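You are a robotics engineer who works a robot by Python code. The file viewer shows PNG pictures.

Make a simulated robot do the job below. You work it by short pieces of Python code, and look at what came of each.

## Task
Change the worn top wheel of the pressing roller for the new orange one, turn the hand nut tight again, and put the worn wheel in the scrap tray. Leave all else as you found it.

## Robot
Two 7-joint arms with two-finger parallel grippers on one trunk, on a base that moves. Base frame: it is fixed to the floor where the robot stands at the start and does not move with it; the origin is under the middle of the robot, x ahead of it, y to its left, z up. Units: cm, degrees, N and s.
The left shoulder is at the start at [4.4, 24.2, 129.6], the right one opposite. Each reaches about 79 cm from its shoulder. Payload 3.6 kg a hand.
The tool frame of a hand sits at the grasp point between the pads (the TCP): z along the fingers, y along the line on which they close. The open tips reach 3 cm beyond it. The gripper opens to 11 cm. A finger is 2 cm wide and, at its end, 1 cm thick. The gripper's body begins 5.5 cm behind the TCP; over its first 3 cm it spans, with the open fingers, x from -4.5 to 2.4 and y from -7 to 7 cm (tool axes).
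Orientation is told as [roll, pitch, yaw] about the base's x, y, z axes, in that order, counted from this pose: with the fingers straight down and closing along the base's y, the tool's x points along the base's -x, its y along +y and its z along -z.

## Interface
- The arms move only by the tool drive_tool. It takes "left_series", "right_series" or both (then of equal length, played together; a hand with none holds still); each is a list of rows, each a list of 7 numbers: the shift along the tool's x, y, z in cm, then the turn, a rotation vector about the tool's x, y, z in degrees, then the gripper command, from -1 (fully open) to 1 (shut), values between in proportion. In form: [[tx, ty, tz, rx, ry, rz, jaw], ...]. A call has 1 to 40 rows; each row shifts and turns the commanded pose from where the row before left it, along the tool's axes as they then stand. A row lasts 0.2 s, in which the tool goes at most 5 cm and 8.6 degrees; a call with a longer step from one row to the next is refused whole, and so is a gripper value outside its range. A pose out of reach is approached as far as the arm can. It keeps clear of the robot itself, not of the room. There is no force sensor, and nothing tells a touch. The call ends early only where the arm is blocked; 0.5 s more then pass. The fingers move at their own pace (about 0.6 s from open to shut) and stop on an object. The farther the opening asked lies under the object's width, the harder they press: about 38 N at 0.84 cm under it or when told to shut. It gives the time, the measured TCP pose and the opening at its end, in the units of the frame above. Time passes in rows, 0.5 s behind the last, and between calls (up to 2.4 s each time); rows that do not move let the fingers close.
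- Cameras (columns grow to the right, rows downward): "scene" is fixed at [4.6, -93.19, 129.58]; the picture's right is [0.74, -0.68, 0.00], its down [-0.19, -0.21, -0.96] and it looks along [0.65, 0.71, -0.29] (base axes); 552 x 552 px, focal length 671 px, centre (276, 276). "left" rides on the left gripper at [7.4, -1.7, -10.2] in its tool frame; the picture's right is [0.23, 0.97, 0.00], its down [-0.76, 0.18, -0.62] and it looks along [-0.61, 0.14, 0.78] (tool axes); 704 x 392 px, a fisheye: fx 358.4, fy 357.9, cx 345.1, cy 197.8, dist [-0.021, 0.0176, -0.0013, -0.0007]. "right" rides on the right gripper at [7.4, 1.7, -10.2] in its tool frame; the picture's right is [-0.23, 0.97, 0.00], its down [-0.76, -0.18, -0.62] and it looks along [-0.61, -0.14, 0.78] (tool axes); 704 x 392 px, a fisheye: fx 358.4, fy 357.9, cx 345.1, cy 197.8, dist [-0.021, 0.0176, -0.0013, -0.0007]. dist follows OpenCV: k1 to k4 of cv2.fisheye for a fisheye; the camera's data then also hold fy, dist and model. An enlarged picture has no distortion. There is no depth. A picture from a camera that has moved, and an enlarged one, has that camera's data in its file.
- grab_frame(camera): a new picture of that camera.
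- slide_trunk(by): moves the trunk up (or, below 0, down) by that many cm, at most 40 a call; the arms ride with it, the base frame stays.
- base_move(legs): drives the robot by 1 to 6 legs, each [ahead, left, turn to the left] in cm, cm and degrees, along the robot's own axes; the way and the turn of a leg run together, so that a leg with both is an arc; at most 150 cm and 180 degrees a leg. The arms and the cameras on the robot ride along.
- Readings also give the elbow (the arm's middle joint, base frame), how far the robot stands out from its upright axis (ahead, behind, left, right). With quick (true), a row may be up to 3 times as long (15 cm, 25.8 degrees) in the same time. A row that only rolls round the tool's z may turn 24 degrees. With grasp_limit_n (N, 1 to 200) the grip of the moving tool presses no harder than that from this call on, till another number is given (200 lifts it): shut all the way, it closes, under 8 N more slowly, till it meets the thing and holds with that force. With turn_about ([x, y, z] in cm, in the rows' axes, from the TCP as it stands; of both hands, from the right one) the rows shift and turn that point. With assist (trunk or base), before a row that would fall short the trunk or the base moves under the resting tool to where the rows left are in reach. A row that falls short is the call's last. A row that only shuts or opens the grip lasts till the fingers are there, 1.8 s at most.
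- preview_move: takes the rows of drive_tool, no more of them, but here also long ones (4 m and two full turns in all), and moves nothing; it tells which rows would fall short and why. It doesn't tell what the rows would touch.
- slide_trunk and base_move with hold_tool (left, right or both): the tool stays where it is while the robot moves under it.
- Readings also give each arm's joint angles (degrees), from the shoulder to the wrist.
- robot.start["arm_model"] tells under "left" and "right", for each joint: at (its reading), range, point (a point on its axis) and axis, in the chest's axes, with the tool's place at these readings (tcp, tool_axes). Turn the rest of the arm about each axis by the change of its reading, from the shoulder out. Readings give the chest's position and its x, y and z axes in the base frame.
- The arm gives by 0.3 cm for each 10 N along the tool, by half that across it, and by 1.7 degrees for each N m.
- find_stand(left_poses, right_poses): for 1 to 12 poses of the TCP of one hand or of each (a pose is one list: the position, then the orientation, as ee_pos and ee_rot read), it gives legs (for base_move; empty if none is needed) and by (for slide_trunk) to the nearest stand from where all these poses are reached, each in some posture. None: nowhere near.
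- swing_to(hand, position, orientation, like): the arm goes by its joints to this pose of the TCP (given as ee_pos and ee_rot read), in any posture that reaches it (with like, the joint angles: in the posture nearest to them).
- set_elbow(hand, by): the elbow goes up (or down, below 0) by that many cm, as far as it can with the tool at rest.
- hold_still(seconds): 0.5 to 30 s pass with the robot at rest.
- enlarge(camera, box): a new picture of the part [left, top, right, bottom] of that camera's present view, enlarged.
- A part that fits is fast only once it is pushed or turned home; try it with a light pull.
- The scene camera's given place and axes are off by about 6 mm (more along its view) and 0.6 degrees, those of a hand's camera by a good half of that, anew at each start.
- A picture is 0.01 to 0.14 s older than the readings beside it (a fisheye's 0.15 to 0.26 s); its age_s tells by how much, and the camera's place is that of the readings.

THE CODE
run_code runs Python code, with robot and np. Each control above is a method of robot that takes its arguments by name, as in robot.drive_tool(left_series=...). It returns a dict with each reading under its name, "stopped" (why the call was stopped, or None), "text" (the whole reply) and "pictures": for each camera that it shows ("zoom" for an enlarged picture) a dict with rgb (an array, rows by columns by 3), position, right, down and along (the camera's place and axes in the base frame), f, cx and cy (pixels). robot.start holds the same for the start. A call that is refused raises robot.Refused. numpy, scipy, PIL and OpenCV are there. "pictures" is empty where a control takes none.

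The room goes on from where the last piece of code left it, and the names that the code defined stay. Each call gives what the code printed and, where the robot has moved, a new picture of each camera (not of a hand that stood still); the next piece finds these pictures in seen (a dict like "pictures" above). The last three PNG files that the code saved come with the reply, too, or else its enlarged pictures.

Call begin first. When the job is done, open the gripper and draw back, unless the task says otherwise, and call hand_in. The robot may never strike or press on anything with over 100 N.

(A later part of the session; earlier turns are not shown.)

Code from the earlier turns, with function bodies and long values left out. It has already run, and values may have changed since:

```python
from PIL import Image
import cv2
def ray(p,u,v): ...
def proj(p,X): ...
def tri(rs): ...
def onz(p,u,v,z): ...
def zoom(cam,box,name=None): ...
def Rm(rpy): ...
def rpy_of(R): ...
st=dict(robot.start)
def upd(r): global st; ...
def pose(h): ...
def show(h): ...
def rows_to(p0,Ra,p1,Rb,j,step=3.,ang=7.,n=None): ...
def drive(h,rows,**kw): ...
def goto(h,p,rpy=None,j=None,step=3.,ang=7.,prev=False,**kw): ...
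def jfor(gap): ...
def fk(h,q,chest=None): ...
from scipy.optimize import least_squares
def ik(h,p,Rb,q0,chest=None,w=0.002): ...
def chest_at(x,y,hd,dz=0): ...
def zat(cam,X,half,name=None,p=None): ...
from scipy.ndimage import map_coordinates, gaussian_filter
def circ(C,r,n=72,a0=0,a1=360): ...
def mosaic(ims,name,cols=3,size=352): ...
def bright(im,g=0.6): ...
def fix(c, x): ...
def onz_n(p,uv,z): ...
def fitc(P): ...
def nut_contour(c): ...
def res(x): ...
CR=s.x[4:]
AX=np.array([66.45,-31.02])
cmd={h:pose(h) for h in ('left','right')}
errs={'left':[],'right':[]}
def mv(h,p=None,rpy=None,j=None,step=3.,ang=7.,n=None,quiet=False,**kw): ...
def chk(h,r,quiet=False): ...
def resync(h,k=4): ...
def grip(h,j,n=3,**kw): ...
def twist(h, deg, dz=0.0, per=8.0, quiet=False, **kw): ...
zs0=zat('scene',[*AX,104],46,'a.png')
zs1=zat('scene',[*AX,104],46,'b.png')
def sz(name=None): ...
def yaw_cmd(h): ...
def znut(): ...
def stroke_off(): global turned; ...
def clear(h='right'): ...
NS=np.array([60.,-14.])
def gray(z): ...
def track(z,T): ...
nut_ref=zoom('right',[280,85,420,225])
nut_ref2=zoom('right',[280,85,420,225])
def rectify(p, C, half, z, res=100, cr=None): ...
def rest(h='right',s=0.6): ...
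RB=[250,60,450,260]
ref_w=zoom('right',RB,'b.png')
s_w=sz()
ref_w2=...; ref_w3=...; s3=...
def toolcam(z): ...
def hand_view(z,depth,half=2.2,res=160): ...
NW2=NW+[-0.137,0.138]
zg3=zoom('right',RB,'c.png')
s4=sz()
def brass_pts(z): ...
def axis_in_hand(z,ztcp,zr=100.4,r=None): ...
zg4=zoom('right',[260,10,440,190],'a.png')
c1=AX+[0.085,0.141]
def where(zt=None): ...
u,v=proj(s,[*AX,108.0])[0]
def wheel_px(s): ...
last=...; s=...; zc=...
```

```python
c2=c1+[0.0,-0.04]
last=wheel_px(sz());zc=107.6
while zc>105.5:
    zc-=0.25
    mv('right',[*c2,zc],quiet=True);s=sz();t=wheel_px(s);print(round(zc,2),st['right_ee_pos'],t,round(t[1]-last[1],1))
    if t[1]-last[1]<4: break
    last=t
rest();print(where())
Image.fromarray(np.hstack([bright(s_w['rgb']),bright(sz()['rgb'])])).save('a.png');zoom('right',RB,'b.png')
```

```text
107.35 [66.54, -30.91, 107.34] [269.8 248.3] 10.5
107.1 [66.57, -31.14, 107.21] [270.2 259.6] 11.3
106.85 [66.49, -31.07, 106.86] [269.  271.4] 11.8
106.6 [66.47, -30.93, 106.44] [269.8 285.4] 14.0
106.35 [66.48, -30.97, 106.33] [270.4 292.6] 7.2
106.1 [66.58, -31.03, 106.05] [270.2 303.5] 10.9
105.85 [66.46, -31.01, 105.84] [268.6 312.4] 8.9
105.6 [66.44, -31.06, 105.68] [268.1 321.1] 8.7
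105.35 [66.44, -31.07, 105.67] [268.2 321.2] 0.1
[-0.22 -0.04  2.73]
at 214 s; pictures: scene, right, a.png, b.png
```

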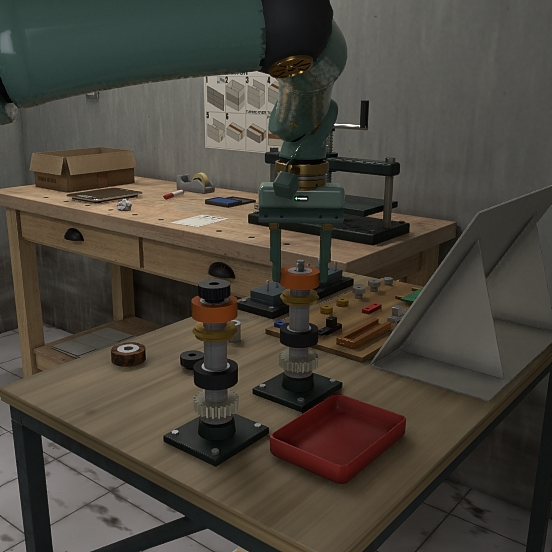

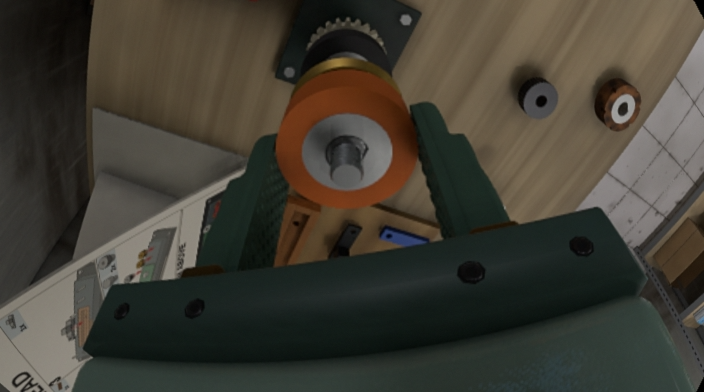

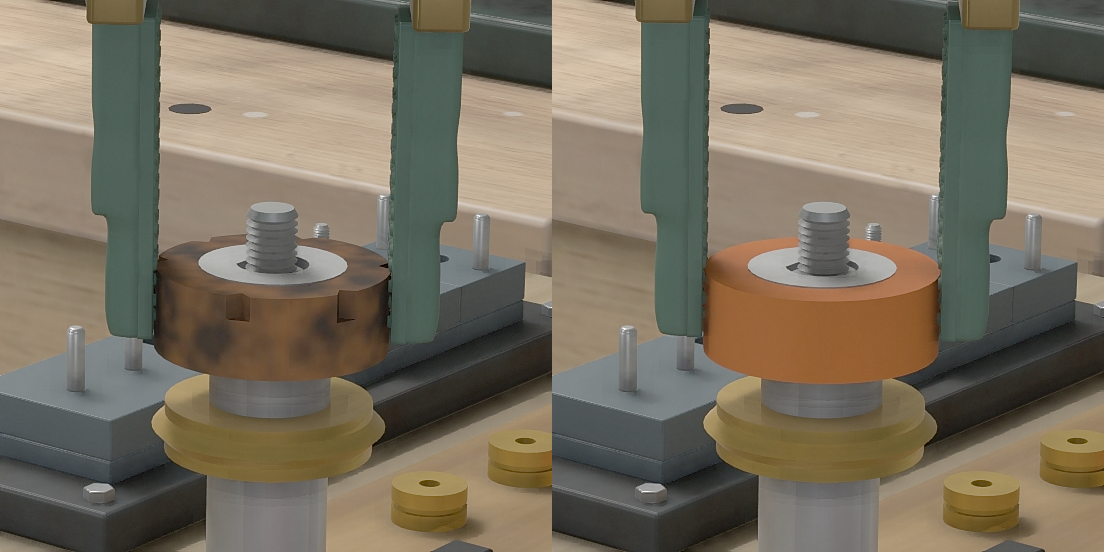

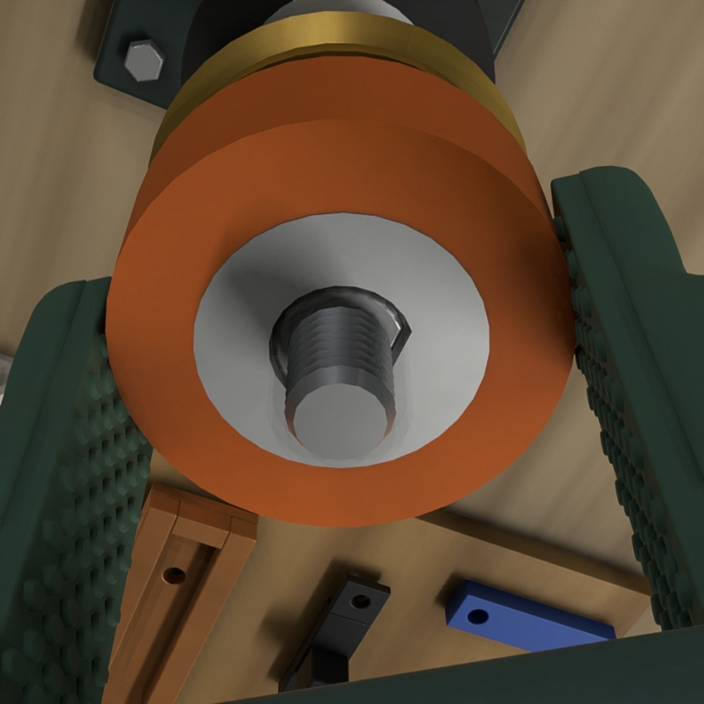

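```python
mv('right',[*c2,105.6],quiet=True)
grip('right',jfor(5.9),n=2);grip('right',jfor(8.0),n=2)
mv('right',[*AX,113],step=2)
s_seat=sz('b.png')
mv('right',[*NS,113],[0,0,45],j=jfor(6.5));clear()
mv('right',[*NS,100]);clear()
mv('right',[*NS,94],step=2);clear();rest();resync('right',3)
z=zat('right',[*NS,88.1],60)
ct=nut_contour(z);f=fitc(onz_n(fix(z,CR),ct,88.1));print(f)
Image.fromarray(np.hstack([bright(rectify(z,NS,2.2,88.1,160)),bright(hand_view(nut_ref,1.55))])).save('a.png')
```

```text
right cmd [ 66.53 -30.92 105.6 ] err [-0.09 -0.18  0.13  0.28  0.42  0.2 ] yaw 45.2 gap 5.88 q [109.3, 46.1, -123.9, 83.3, 128.0, -82.0, 24.6] elb [45.56, -48.87, 134.09]
right cmd [ 66.53 -30.92 105.6 ] err [-0.06 -0.22  0.14  0.28  0.42  0.2 ] yaw 45.2 gap 7.98 q [109.3, 46.1, -123.9, 83.2, 128.1, -82.1, 24.5] elb [45.56, -48.87, 134.09]
right cmd [ 66.45 -31.02 113.  ] err [-0.17 -0.11 -0.16  0.35  0.35  0.2 ] yaw 45.2 gap 7.98 q [117.4, 47.2, -122.6, 84.1, 135.6, -92.5, 27.8] elb [44.75, -49.65, 137.14]
right cmd [ 60. -14. 113.] err [ 0.03  0.04  0.14 -0.07  0.07  0.2 ] yaw 45.2 gap 6.51 q [116.9, 26.6, -120.1, 89.2, 137.0, -85.9, 48.5] elb [47.43, -38.92, 139.75]
clear [[31.6, 30.0, 22.7], [37.9, 29.8, 19.4]]
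right cmd [ 60. -14. 100.] err [-0.17 -0.16  0.02 -0.    0.14  0.3 ] yaw 45.3 gap 6.51 q [102.2, 24.5, -123.3, 86.1, 121.1, -72.0, 46.2] elb [49.13, -37.35, 132.56]
clear [[25.9, 20.2, 19.3], [30.5, 19.7, 15.5]]
right cmd [ 60. -14.  94.] err [-0.17 -0.21  0.08  0.07  0.21  0.1 ] yaw 45.1 gap 6.51 q [95.3, 22.1, -125.1, 80.9, 116.0, -66.0, 43.7] elb [49.47, -35.98, 128.92]
clear [[22.5, 16.2, 19.2], [27.1, 16.0, 15.4]]
resync [-0.17 -0.19  0.07  0.02  0.17  0.17]
[ 60.1  -13.89   1.89]
at 222 s; pictures: scene, right, b.png, a.png
```

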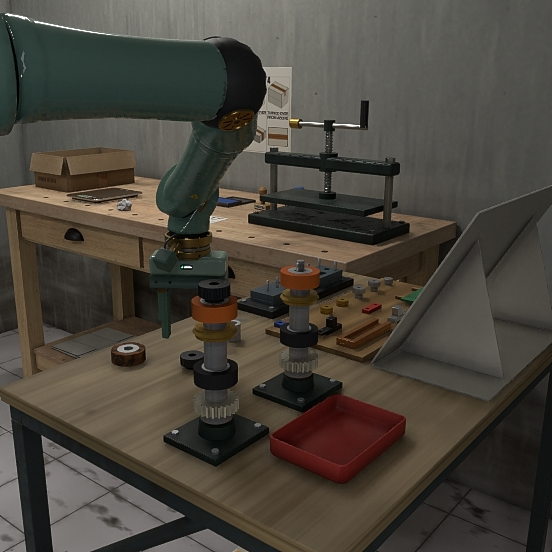

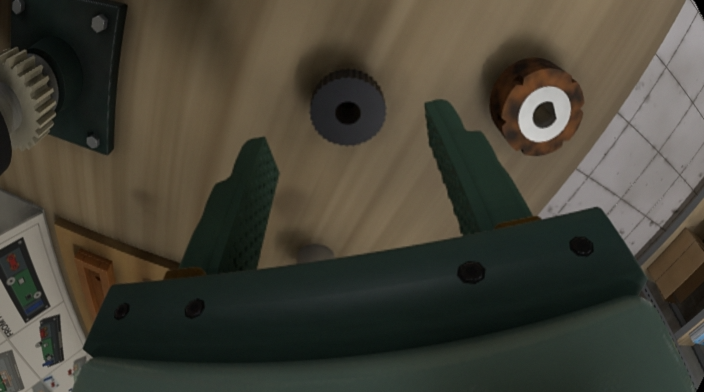

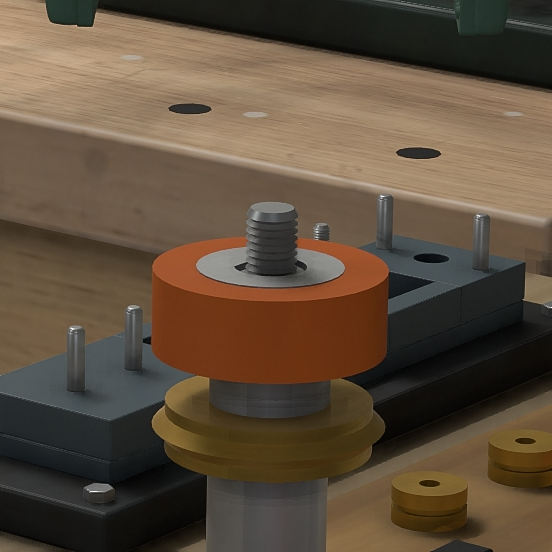

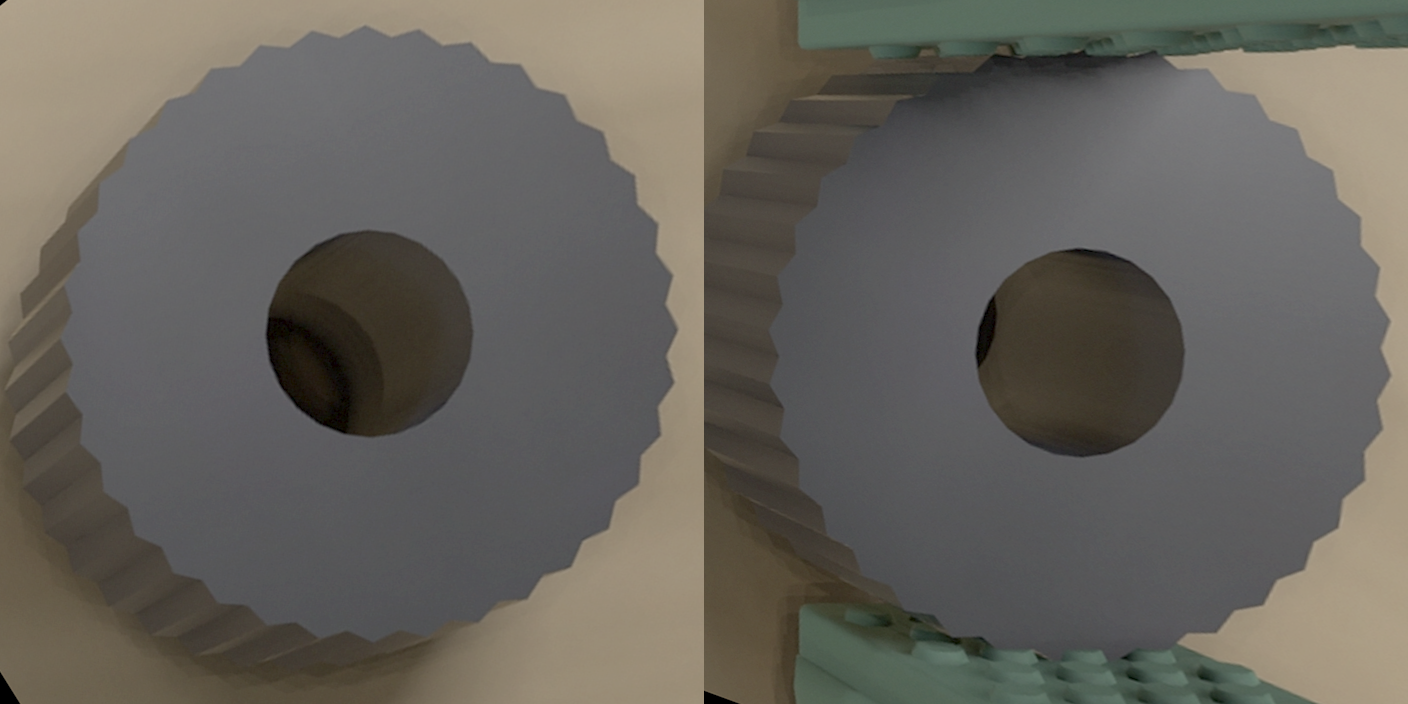

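```python
NS2=np.array([60.1,-13.9])
mv('right',[*NS2,91],[0,0,45],step=1.5)
mv('right',[*NS2,89.6],step=0.7);rest()
NB=[280,85,420,225]
def nut_in_hand(z,depth):
    return fitc(onz_n(fix(toolcam(z),CR),nut_contour(z),-depth)).round(3)
z=zoom('right',NB);print(nut_in_hand(z,1.5),nut_in_hand(nut_ref,1.55),nut_in_hand(nut_ref2,1.55))
Image.fromarray(np.hstack([bright(hand_view(z,1.5)),bright(hand_view(nut_ref,1.55))])).save('a.png')
```

```text
right cmd [ 60.1 -13.9  91. ] err [ 0.13  0.06 -0.07  0.07  0.21  0.1 ] yaw 45.1 gap 6.51 q [90.6, 20.0, -124.6, 75.5, 114.3, -64.2, 41.5] elb [49.15, -34.95, 126.31]
right cmd [ 60.1 -13.9  89.6] err [ 0.05  0.11 -0.04 -0.    0.14  0.1 ] yaw 45.1 gap 6.51 q [88.8, 19.4, -124.6, 74.1, 113.0, -63.1, 41.1] elb [49.16, -34.62, 125.3]
[-0.07 -0.17  1.91] [ 0.13 -0.    1.91] [ 0.17 -0.05  1.91]
at 224 s; pictures: scene, right, a.png
```

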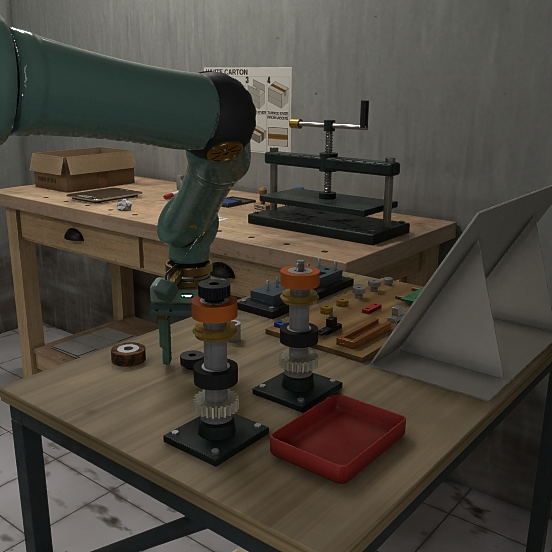

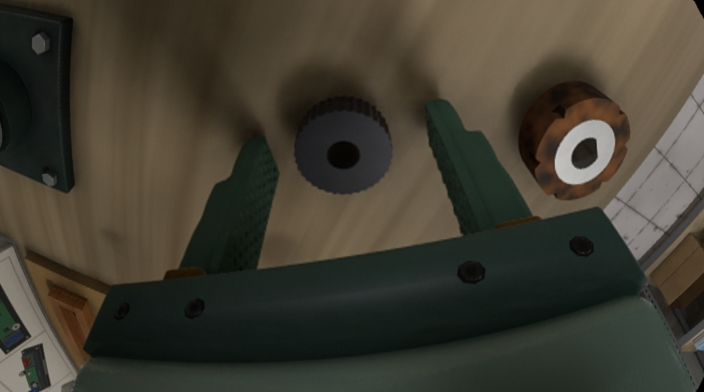

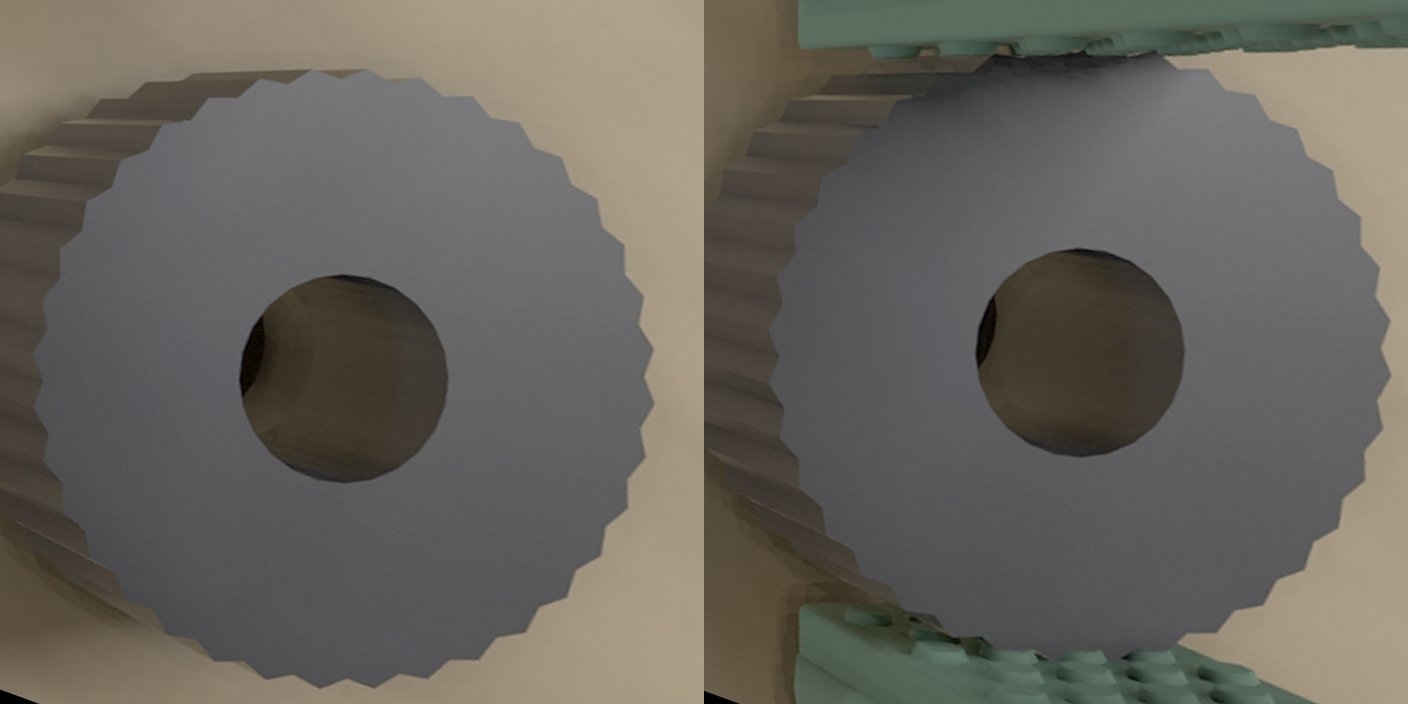

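```python
NS3=NS2+[0.057,-0.184]
mv('right',[*NS3,89.6]);rest()
print(nut_in_hand(zoom('right',NB),1.5))
grip('right',jfor(4.5),n=2);grip('right',1,n=4)
mv('right',[*NS3,93],step=1.2);rest()
print(nut_in_hand(zoom('right',NB),1.5))
mv('right',[*NS3,113]);mv('right',[*AX,113]);rest();resync('right',3)
mv('right',[*AX,111],[0,0,45],step=1);rest();resync('right',2)
mv('right',[*AX,110.2],[0,0,45],step=1);rest()
ims=[sz()];print(nut_in_hand(zoom('right',NB),1.5),where())
twist('right',90,0,per=15);rest();ims.append(sz());print(where())
twist('right',90,0,per=15);rest();ims.append(sz());print(where())
Image.fromarray(np.hstack([bright(z['rgb']) for z in ims])).save('a.png')
zoom('right',[260,10,440,190],'b.png')
```

```text
right cmd [ 60.16 -14.08  89.6 ] err [ 0.16  0.02  0.   -0.    0.14  0.1 ] yaw 45.1 gap 6.51 q [88.7, 19.7, -124.5, 74.0, 113.1, -63.1, 40.7] elb [49.1, -35.04, 125.17]
[-0.03  0.12  1.91]
right cmd [ 60.16 -14.08  89.6 ] err [ 0.22  0.03 -0.18  0.    0.14 -0.2 ] yaw 44.8 gap 4.46 q [88.7, 19.7, -124.6, 74.0, 113.0, -63.0, 41.1] elb [49.08, -34.77, 125.15]
right cmd [ 60.16 -14.08  89.6 ] err [ 0.2   0.02  0.08  0.07  0.21 -0.2 ] yaw 44.8 gap 3.65 q [88.7, 19.6, -124.5, 73.8, 113.2, -63.2, 40.9] elb [49.08, -34.77, 125.15]
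right cmd [ 60.16 -14.08  93.  ] err [-0.02 -0.02  0.03 -0.07  0.21 -0.2 ] yaw 44.8 gap 3.65 q [93.7, 21.0, -125.3, 78.4, 116.0, -65.2, 42.7] elb [49.23, -35.75, 128.03]
[ 0.01 -0.01  1.92]
right cmd [ 60.16 -14.08 113.  ] err [ 0.26 -0.12 -0.14  0.07  0.21 -0.2 ] yaw 44.8 gap 3.65 q [115.5, 26.5, -119.9, 88.0, 136.3, -85.7, 48.0] elb [47.71, -38.69, 139.91]
right cmd [ 66.45 -31.02 113.  ] err [ 0.12  0.03  0.1  -0.07  0.21 -0.2 ] yaw 44.8 gap 3.65 q [114.3, 47.0, -119.5, 82.9, 134.1, -93.7, 28.9] elb [44.58, -49.33, 137.06]
resync [ 0.2  -0.03  0.02  0.02  0.21 -0.2 ]
right cmd [ 66.45 -31.02 111.  ] err [-0.08  0.16 -0.14  0.07 -0.35 -0.1 ] yaw 44.9 gap 3.65 q [112.1, 47.7, -119.3, 84.4, 130.7, -90.5, 28.8] elb [44.9, -49.62, 136.23]
resync [-0.1   0.15 -0.13  0.04 -0.25 -0.05]
right cmd [ 66.45 -31.02 110.2 ] err [ 0.04 -0.14  0.11 -0.   -0.14 -0.  ] yaw 45.0 gap 3.65 q [111.3, 47.7, -119.3, 84.1, 130.2, -90.0, 28.3] elb [44.87, -49.35, 135.64]
[ 0.01 -0.01  1.92] [-0.03  0.    2.69]
right cmd [ 66.45 -31.02 110.2 ] err [-0.11  0.03  0.08 -0.28 -0.    0.3 ] yaw 135.3 gap 3.65 q [99.4, 50.0, -101.5, 83.7, 125.5, -100.7, -56.0] elb [45.18, -50.27, 132.46]
[-0.1   0.    2.73]
right cmd [ 66.45 -31.02 110.2 ] err [ 0.04 -0.14  0.07  0.14 -0.14  0.2 ] yaw -134.8 gap 3.65 q [89.5, 50.8, -86.6, 83.7, 122.6, -109.3, -142.0] elb [44.9, -50.72, 129.15]
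[-0.04 -0.06  2.73]
at 241 s; pictures: scene, right, a.png, b.png
```

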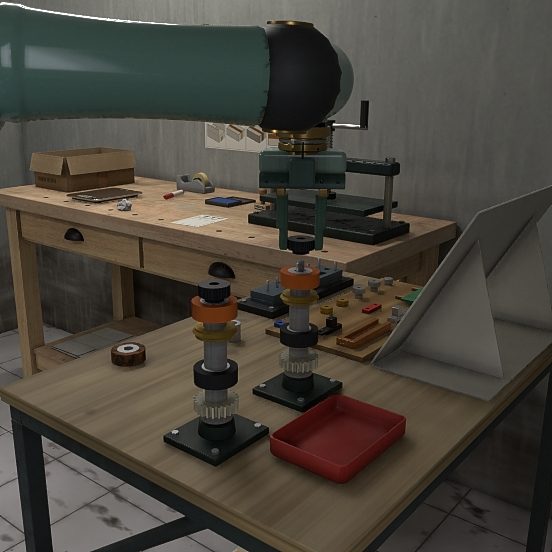

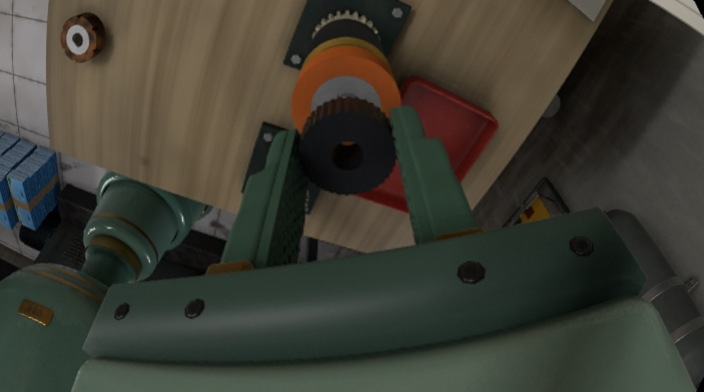

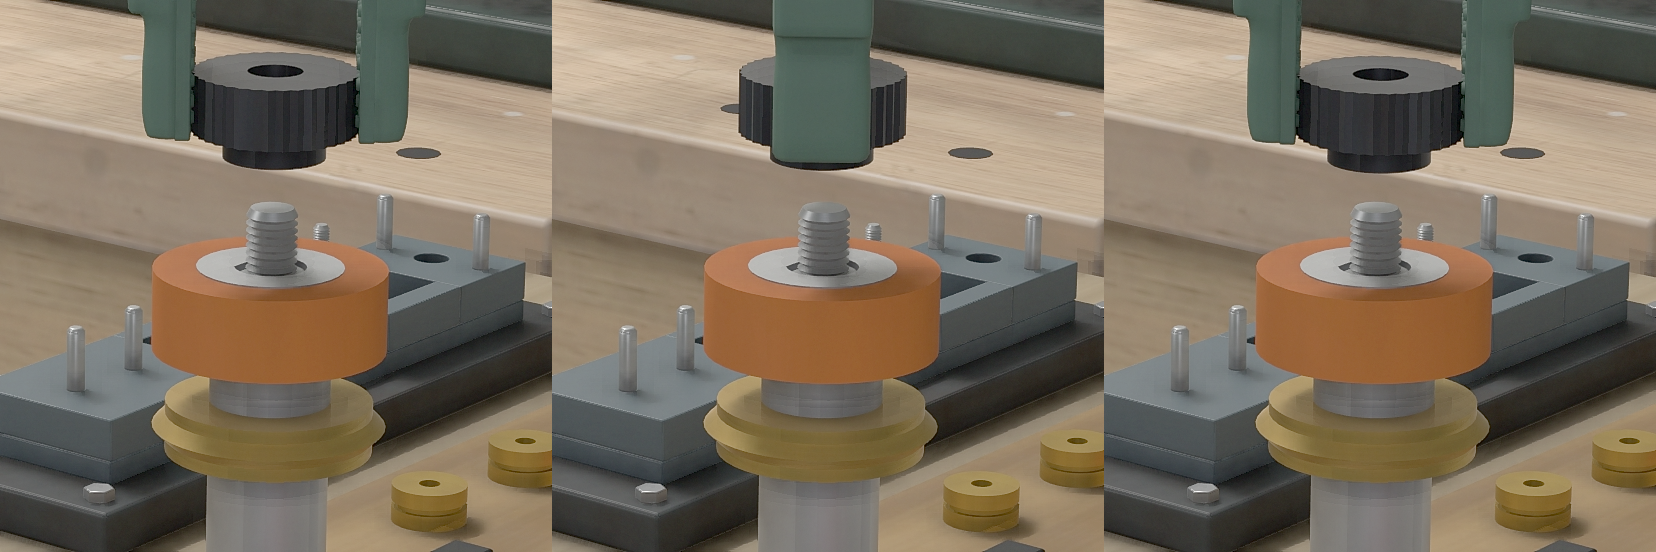

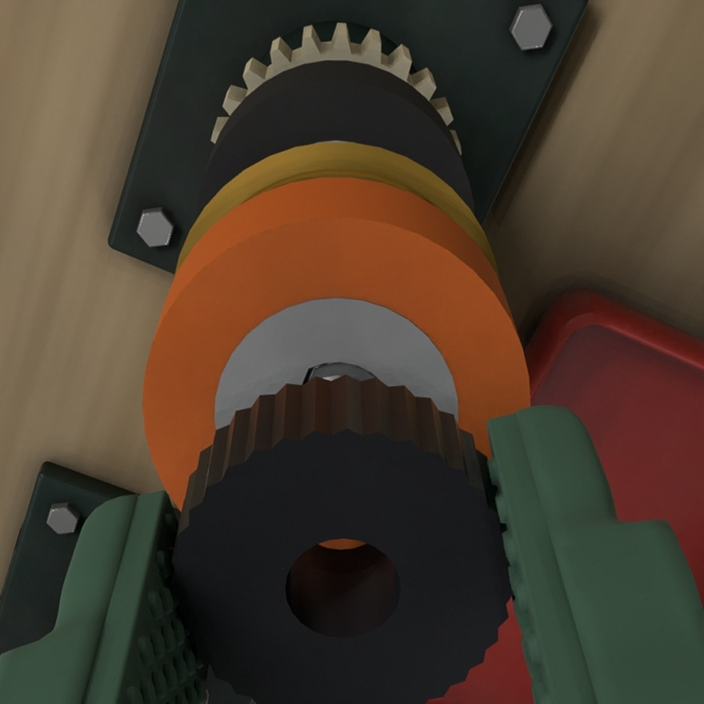

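```python
c3=AX+[-0.04,0.035]
s=sz();Tn=gray(s)[74-22:74+30,277-60:277+60]
def nut_px(s): return (track(s,Tn)+[60,22,0]).round(2)
last=nut_px(s);print(last)
mv('right',[*c3,109.5],step=0.5);rest();last=nut_px(sz());print(last,where())
zc=109.5
while zc>108.3:
    zc-=0.2
    mv('right',[*c3,zc],quiet=True);s=sz();t=nut_px(s);print(round(zc,2),st['right_ee_pos'],t,round(t[1]-last[1],1))
    if t[1]-last[1]<3: break
    last=t
rest();print(where())
Image.fromarray(bright(sz()['rgb'])).save('a.png');zoom('right',RB,'b.png')
```

```text
[277.    73.99   1.  ]
right cmd [ 66.41 -30.98 109.5 ] err [ 0.03 -0.16  0.14  0.14  0.    0.1 ] yaw -134.9 gap 3.65 q [88.7, 50.7, -86.6, 83.7, 121.7, -108.4, -142.2] elb [44.94, -50.43, 129.11]
[274.69 102.47   0.95] [-0.06 -0.01  2.73]
109.3 [66.35, -31.05, 109.37] [274.08 115.93   0.95] 13.5
109.1 [66.4, -31.0, 109.16] [271.   119.3    0.94] 3.4
108.9 [66.43, -31.13, 108.78] [272.96 134.66   0.92] 15.4
108.7 [66.43, -31.18, 108.79] [274.48 138.13   0.92] 3.5
108.5 [66.38, -31.21, 108.62] [273.96 146.43   0.91] 8.3
108.3 [66.38, -31.21, 108.62] [273.98 146.45   0.91] 0.0
[-0.08 -0.    2.71]
at 246 s; pictures: scene, right, a.png, b.png
```

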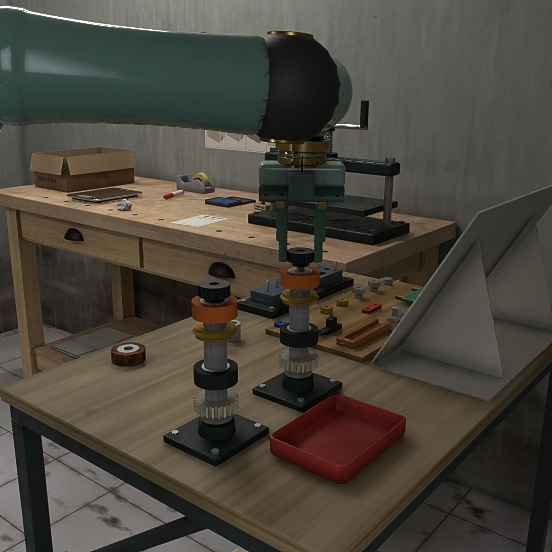

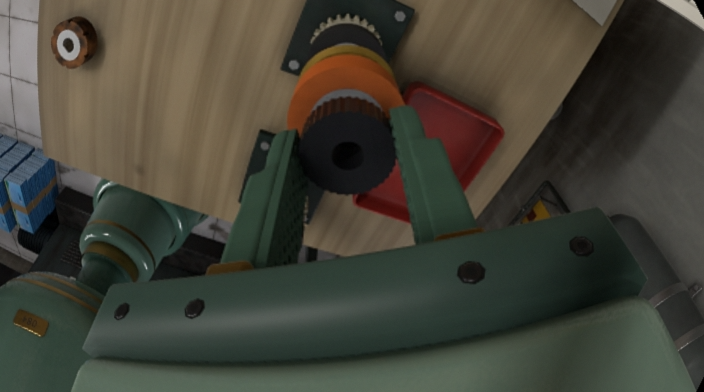

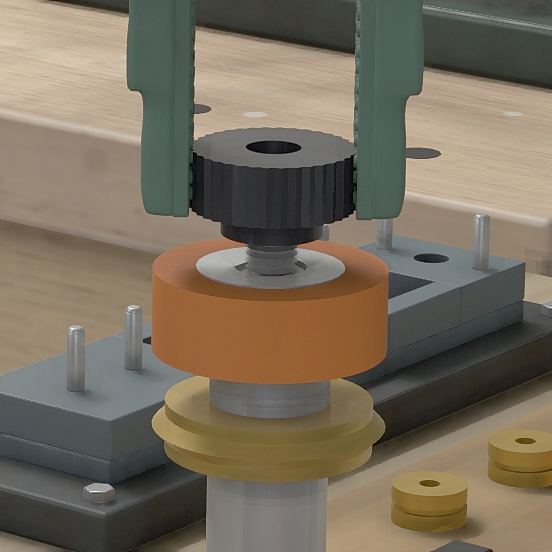

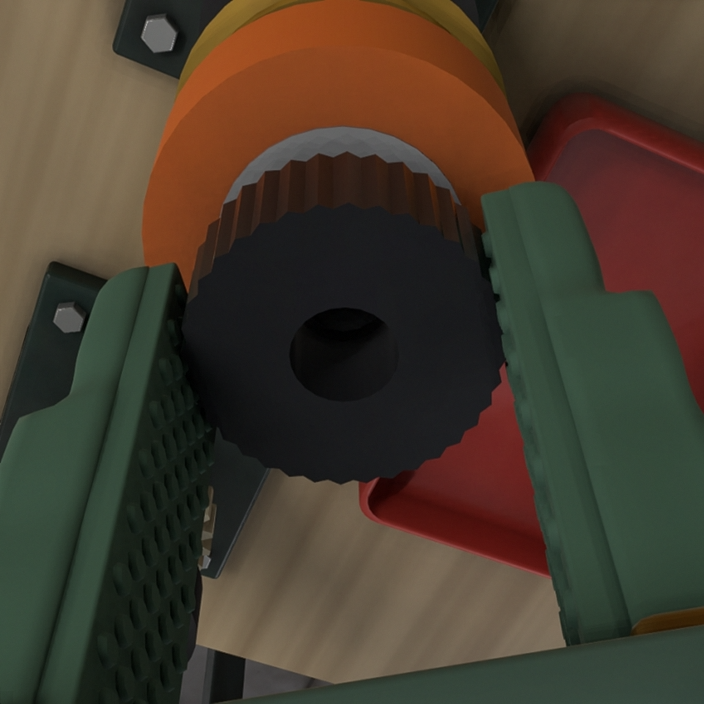

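```python
on=0
twist('right',-180,-0.05,per=8);on+=180;rest();s1=sz();print(nut_px(s1))
twist('right',-120,-0.04,per=8);on+=120;rest();s2=sz()
p=cmd['right'][0].copy();z0=st['right_ee_pos'][2]
mv('right',[p[0],p[1],z0+0.3]);rest();s3_=sz();print(z0,st['right_ee_pos'])
mv('right',[p[0],p[1],z0])
Image.fromarray(np.hstack([bright(z['rgb']) for z in (s1,s2,s3_)])).save('a.png')
```

```text
right cmd [ 66.41 -30.98 108.25] err [ 0.   -0.04  0.18  0.    0.14 -0.  ] yaw 45.0 gap 3.65 q [106.8, 48.4, -115.1, 83.8, 127.5, -90.8, 29.1] elb [44.91, -49.94, 134.12]
[273.92 150.27   0.9 ]
right cmd [ 66.41 -30.98 108.21] err [ 0.03 -0.05  0.2   0.1   0.03 -0.1 ] yaw -75.1 gap 3.65 q [114.0, 46.1, -125.9, 84.2, 131.2, -84.3, 145.3] elb [45.25, -48.99, 135.75]
right cmd [ 66.41 -30.98 108.71] err [ 0.03 -0.05 -0.29  0.1   0.03 -0.1 ] yaw -75.1 gap 3.65 q [114.2, 46.3, -125.9, 84.6, 131.1, -84.4, 145.6] elb [45.11, -48.93, 135.92]
108.41 [66.44, -31.04, 108.42]
right cmd [ 66.41 -30.98 108.41] err [ 0.03 -0.05  0.01  0.1   0.03 -0.  ] yaw -75.0 gap 3.65 q [114.0, 46.1, -125.8, 84.3, 131.2, -84.4, 145.4] elb [45.32, -49.31, 135.96]
at 257 s; pictures: scene, right, a.png
```

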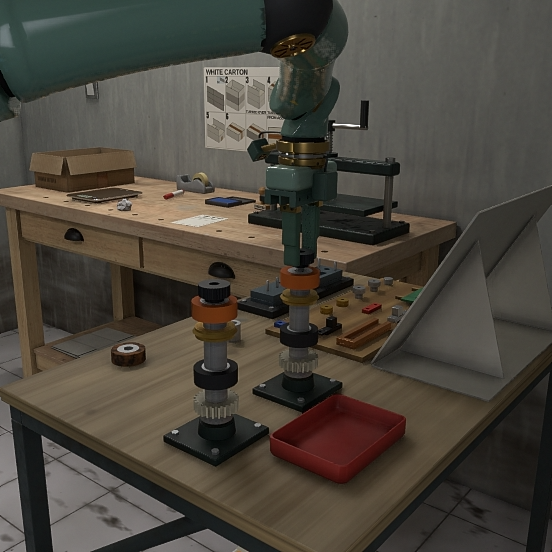

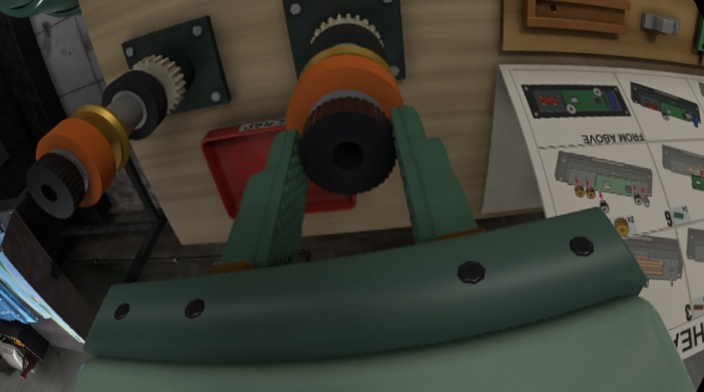

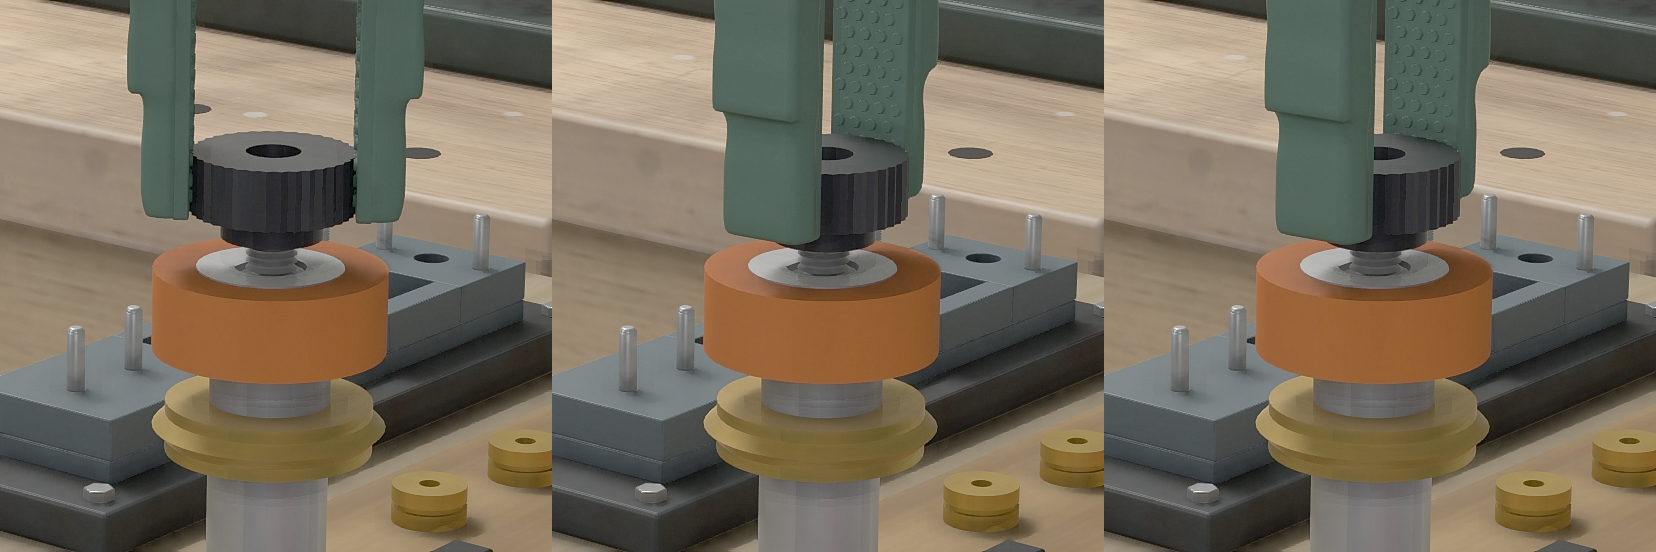

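```python
def nut_z(px): return 106.3+(181-px)/43.
def stroke_on(deg=300):
    global on
    grip('right',jfor(6),n=2)
    twist('right',300,0,per=20,quiet=True);rest()
    s=sz();t=nut_px(s);print('nut px',t,'z',nut_z(t[1]))
    resync('right',2)
    mv('right',[*AX,nut_z(t[1])+1.45],[0,0,225],quiet=True)
    grip('right',1,n=4)
    if deg:
        twist('right',-deg,-deg/360*0.175,per=10);on+=deg
    return s
ims=[stroke_on() for i in range(3)]
ims.append(stroke_on(0))
print(on)
Image.fromarray(np.hstack([bright(z['rgb']) for z in ims[1:]])).save('a.png')
```

```text
right cmd [ 66.41 -30.98 108.41] err [ 0.04 -0.12  0.11  0.1   0.03 -0.  ] yaw -75.0 gap 6.02 q [114.2, 46.2, -125.8, 84.3, 131.4, -84.6, 145.5] elb [45.32, -49.31, 135.96]
nut px [273.9  152.67   0.9 ] z 106.95883720930232
resync [ 0.06 -0.19  0.11 -0.    0.21  0.1 ]
right cmd [ 66.45 -31.02 108.41] err [ 0.01 -0.04 -0.03 -0.07 -0.21 -0.2 ] yaw -135.2 gap 3.63 q [82.9, 50.4, -76.8, 84.6, 120.6, -115.1, -138.4] elb [44.89, -50.32, 125.98]
right cmd [ 66.45 -31.02 108.26] err [ 0.02 -0.04 -0.05 -0.05 -0.22 -0.1 ] yaw -75.1 gap 3.63 q [111.9, 46.5, -123.7, 84.1, 129.7, -84.9, 146.3] elb [45.53, -49.07, 135.7]
right cmd [ 66.45 -31.02 108.26] err [-0.12  0.14  0.08 -0.07 -0.12 -0.3 ] yaw -75.3 gap 6.03 q [112.1, 46.4, -123.7, 84.2, 129.9, -85.1, 146.6] elb [45.08, -49.14, 135.98]
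nut px [273.68 158.89   0.89] z 106.81418604651162
resync [ 0.07  0.03  0.09 -0.25  0.04  0.  ]
right cmd [ 66.45 -31.02 108.26] err [-0.1   0.    0.14  0.07 -0.35  0.1 ] yaw -134.9 gap 3.6 q [82.1, 50.5, -76.0, 84.9, 119.9, -114.9, -138.9] elb [44.73, -50.47, 125.96]
right cmd [ 66.45 -31.02 108.12] err [-0.11 -0.1   0.16 -0.02 -0.32 -0.1 ] yaw -75.1 gap 3.6 q [111.8, 46.7, -123.3, 84.4, 129.3, -85.2, 146.6] elb [45.15, -49.32, 135.45]
right cmd [ 66.45 -31.02 108.12] err [-0.14  0.2   0.09  0.08 -0.29 -0.1 ] yaw -75.1 gap 6.04 q [112.0, 46.6, -123.3, 84.6, 129.4, -85.3, 147.0] elb [45.41, -48.92, 135.8]
nut px [273.59 165.1    0.88] z 106.66976744186046
resync [-0.22  0.05  0.18  0.21 -0.14 -0.05]
right cmd [ 66.45 -31.02 108.12] err [ 0.1   0.09  0.04  0.28 -0.14 -0.1 ] yaw -135.1 gap 3.61 q [82.0, 50.2, -76.0, 84.1, 120.1, -114.9, -139.0] elb [44.95, -50.27, 125.61]
right cmd [ 66.45 -31.02 107.97] err [-0.19  0.15  0.06  0.05  0.22 -0.2 ] yaw -75.2 gap 3.61 q [109.8, 46.6, -121.8, 83.3, 129.0, -85.6, 146.5] elb [45.42, -49.08, 135.1]
right cmd [ 66.45 -31.02 107.97] err [-0.06 -0.07  0.19  0.    0.   -0.1 ] yaw -75.1 gap 6.02 q [110.0, 46.6, -121.7, 83.4, 128.9, -85.7, 146.6] elb [45.14, -49.08, 135.34]
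nut px [273.5  171.28   0.87] z 106.52604651162791
resync [-0.06 -0.11  0.2  -0.14 -0.    0.05]
right cmd [ 66.45 -31.02 107.98] err [ 0.12  0.16  0.06 -0.   -0.14 -0.2 ] yaw -135.2 gap 3.62 q [80.2, 49.6, -75.2, 83.5, 118.3, -114.1, -139.7] elb [44.83, -50.35, 125.61]
1200
at 302 s; pictures: scene, right, a.png
```

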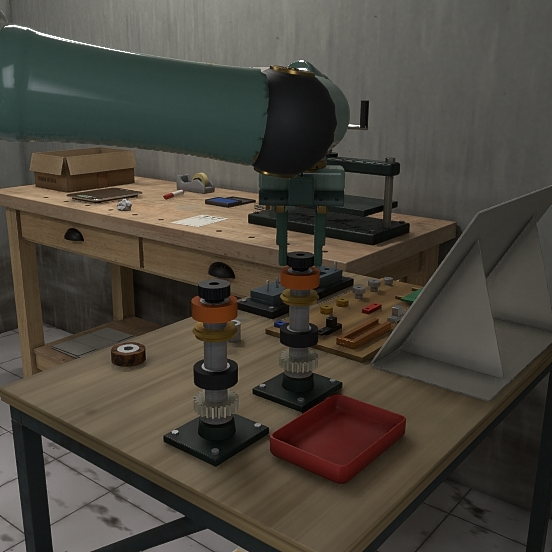

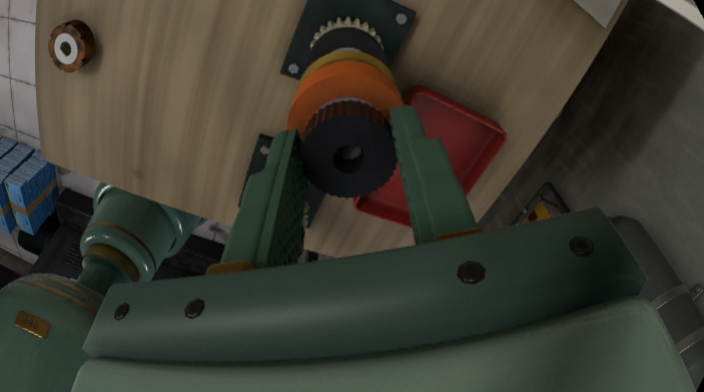

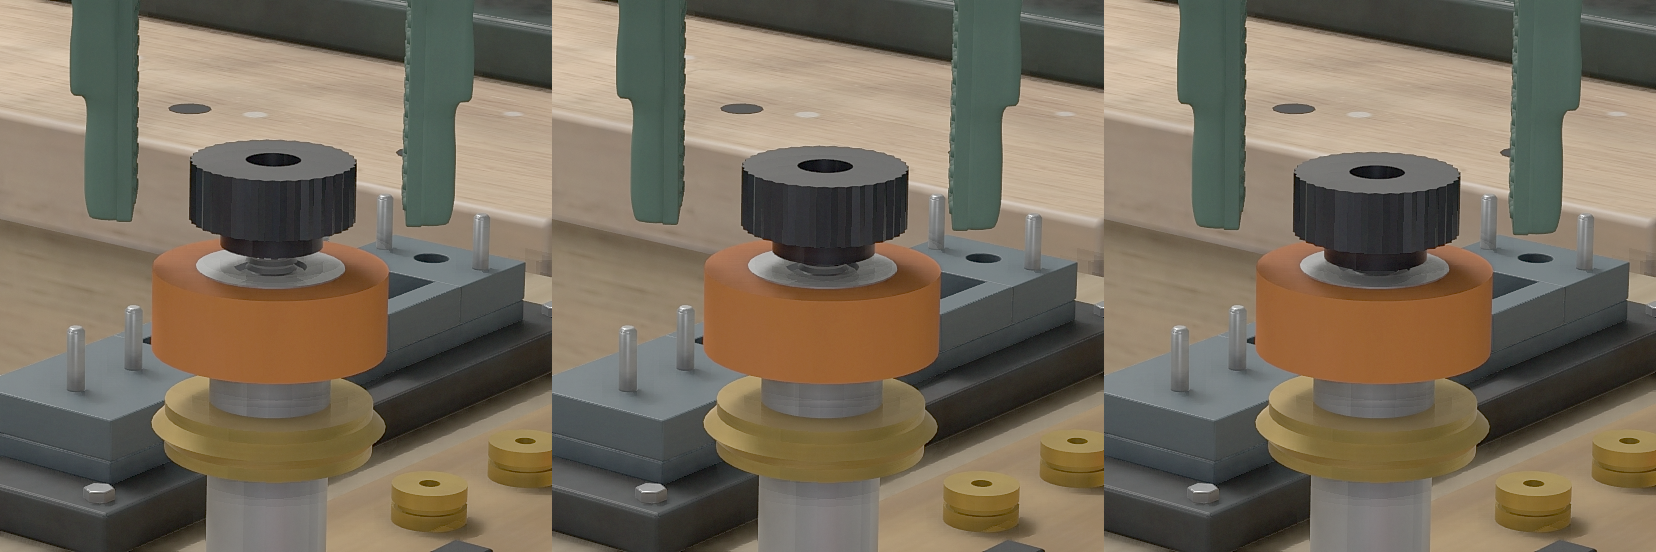

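```python
def phase(depth=1.5):
    z=zoom('right',NB);c=nut_in_hand(z,depth)
    a=np.radians(np.arange(-55,55,0.25));pp=fix(toolcam(z),CR)
    im=z['rgb'].astype(np.float32);g=im[...,2]-im[...,0]
    out=0
    for sgn,off in ((1,0),):
        for rr in (-0.06,-0.04,-0.02,0):
            P=np.stack([c[0]+(c[2]+rr)*np.cos(a+off),c[1]+(c[2]+rr)*np.sin(a+off),0*a-depth],1)
            uv=proj(pp,P);v=map_coordinates(g,[uv[:,1],uv[:,0]],order=1);v=(v>0)*1.;v-=v.mean()
            out=out+(v*np.exp(36j*a)).mean()
    return round(np.degrees(np.angle(out))/36,2),round(abs(out),2),c
print(phase())
twist('right',-150,-0.073,per=10);on+=150;rest();print(phase(),nut_px(sz()))
for i in range(12):
    twist('right',-12,-0.006,per=4,quiet=True);on+=12;rest()
    e=errs['right'][-1];ph=phase();print(on,'yaw err',e[5].round(2),e[:3],st['right_finger_gap'],ph)
    if e[5]>0.9: break
Image.fromarray(bright(sz()['rgb'])).save('a.png')
```

```text
(np.float64(4.96), np.float64(0.65), array([ 0.17, -0.01,  1.92]))
right cmd [ 66.45 -31.02 107.9 ] err [-0.06 -0.21 -0.08 -0.26  0.17 -0.  ] yaw 75.0 gap 3.62 q [92.3, 50.1, -95.0, 82.8, 121.6, -101.8, 4.4] elb [45.0, -50.36, 130.01]
(np.float64(4.55), np.float64(0.66), array([0.17, 0.01, 1.92])) [274.34 174.64   0.79]
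1362 yaw err -0.1 [-0.09 -0.2  -0.09] 3.62 (np.float64(4.53), np.float64(0.62), array([0.17, 0.01, 1.92]))
1374 yaw err 0.1 [-0.11 -0.18 -0.08] 3.62 (np.float64(4.68), np.float64(0.63), array([ 0.17, -0.  ,  1.92]))
1386 yaw err -0.0 [-0.1  -0.19  0.07] 3.62 (np.float64(4.74), np.float64(0.6), array([ 0.17, -0.01,  1.92]))
1398 yaw err 0.2 [-0.12 -0.17  0.08] 3.62 (np.float64(4.66), np.float64(0.64), array([ 0.17, -0.01,  1.92]))
1410 yaw err -0.0 [-0.13 -0.14  0.08] 3.62 (np.float64(4.83), np.float64(0.62), array([ 0.17, -0.01,  1.91]))
1422 yaw err 0.6 [-0.18 -0.03  0.02] 3.62 (np.float64(4.82), np.float64(0.65), array([ 0.17, -0.01,  1.92]))
1434 yaw err 0.7 [-0.17  0.    0.02] 3.62 (np.float64(4.74), np.float64(0.66), array([0.17, 0.  , 1.92]))
1446 yaw err 1.0 [-0.08 -0.09 -0.06] 3.68 (np.float64(-0.27), np.float64(0.66), array([ 0.01, -0.01,  1.92]))
at 318 s; pictures: scene, right, a.png
```

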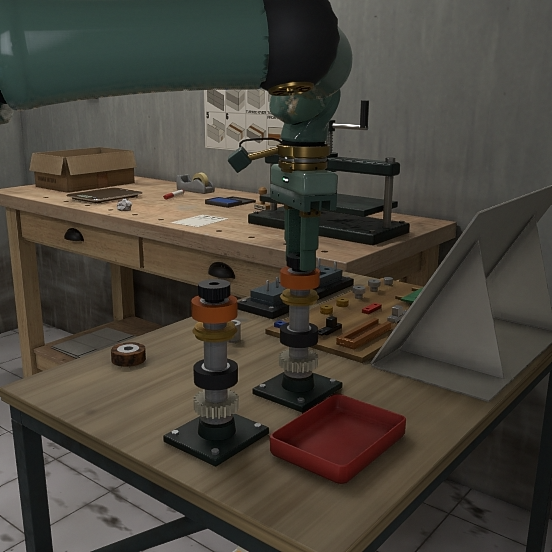

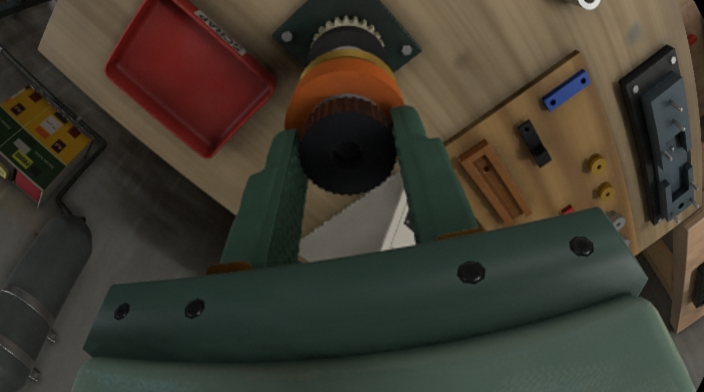

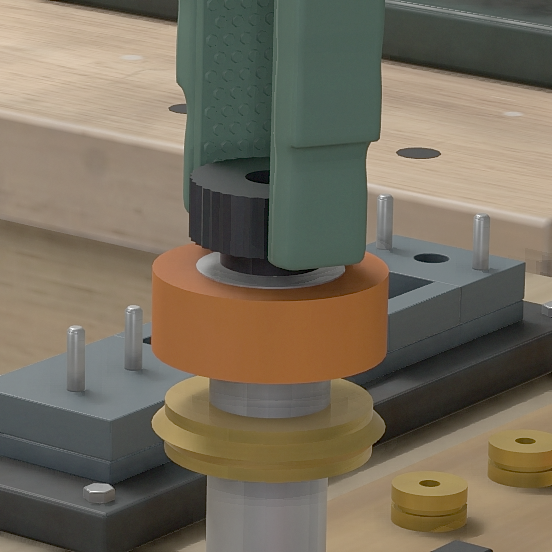

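```python
for i in range(5):
    twist('right',-4,0,per=2,quiet=True);on+=4;rest()
    e=errs['right'][-1];ph=phase();print(on,'yaw err',e[5].round(2),e[:3],st['right_finger_gap'],ph)
zz=zat('scene',[*AX,104],46)
Image.fromarray(np.hstack([bright(z['rgb']) for z in (zs0,zs1,zz)])).save('a.png')
```

```text
1450 yaw err 0.9 [ 0.13 -0.13 -0.06] 3.71 (np.float64(3.74), np.float64(0.64), array([-0.1 , -0.01,  1.91]))
1454 yaw err 0.8 [ 0.11 -0.12 -0.06] 3.74 (np.float64(-2.27), np.float64(0.69), array([-0.07,  0.  ,  1.92]))
1458 yaw err 0.5 [ 0.   -0.05  0.01] 3.74 (np.float64(2.09), np.float64(0.5), array([-0.02,  0.  ,  1.91]))
1462 yaw err 0.4 [-0.04 -0.03  0.02] 3.68 (np.float64(-3.48), np.float64(0.51), array([ 0.01, -0.  ,  1.91]))
1466 yaw err -0.0 [-0.03 -0.03  0.04] 3.65 (np.float64(0.85), np.float64(0.7), array([-0.  , -0.01,  1.9 ]))
at 325 s; pictures: scene, right, a.png
```

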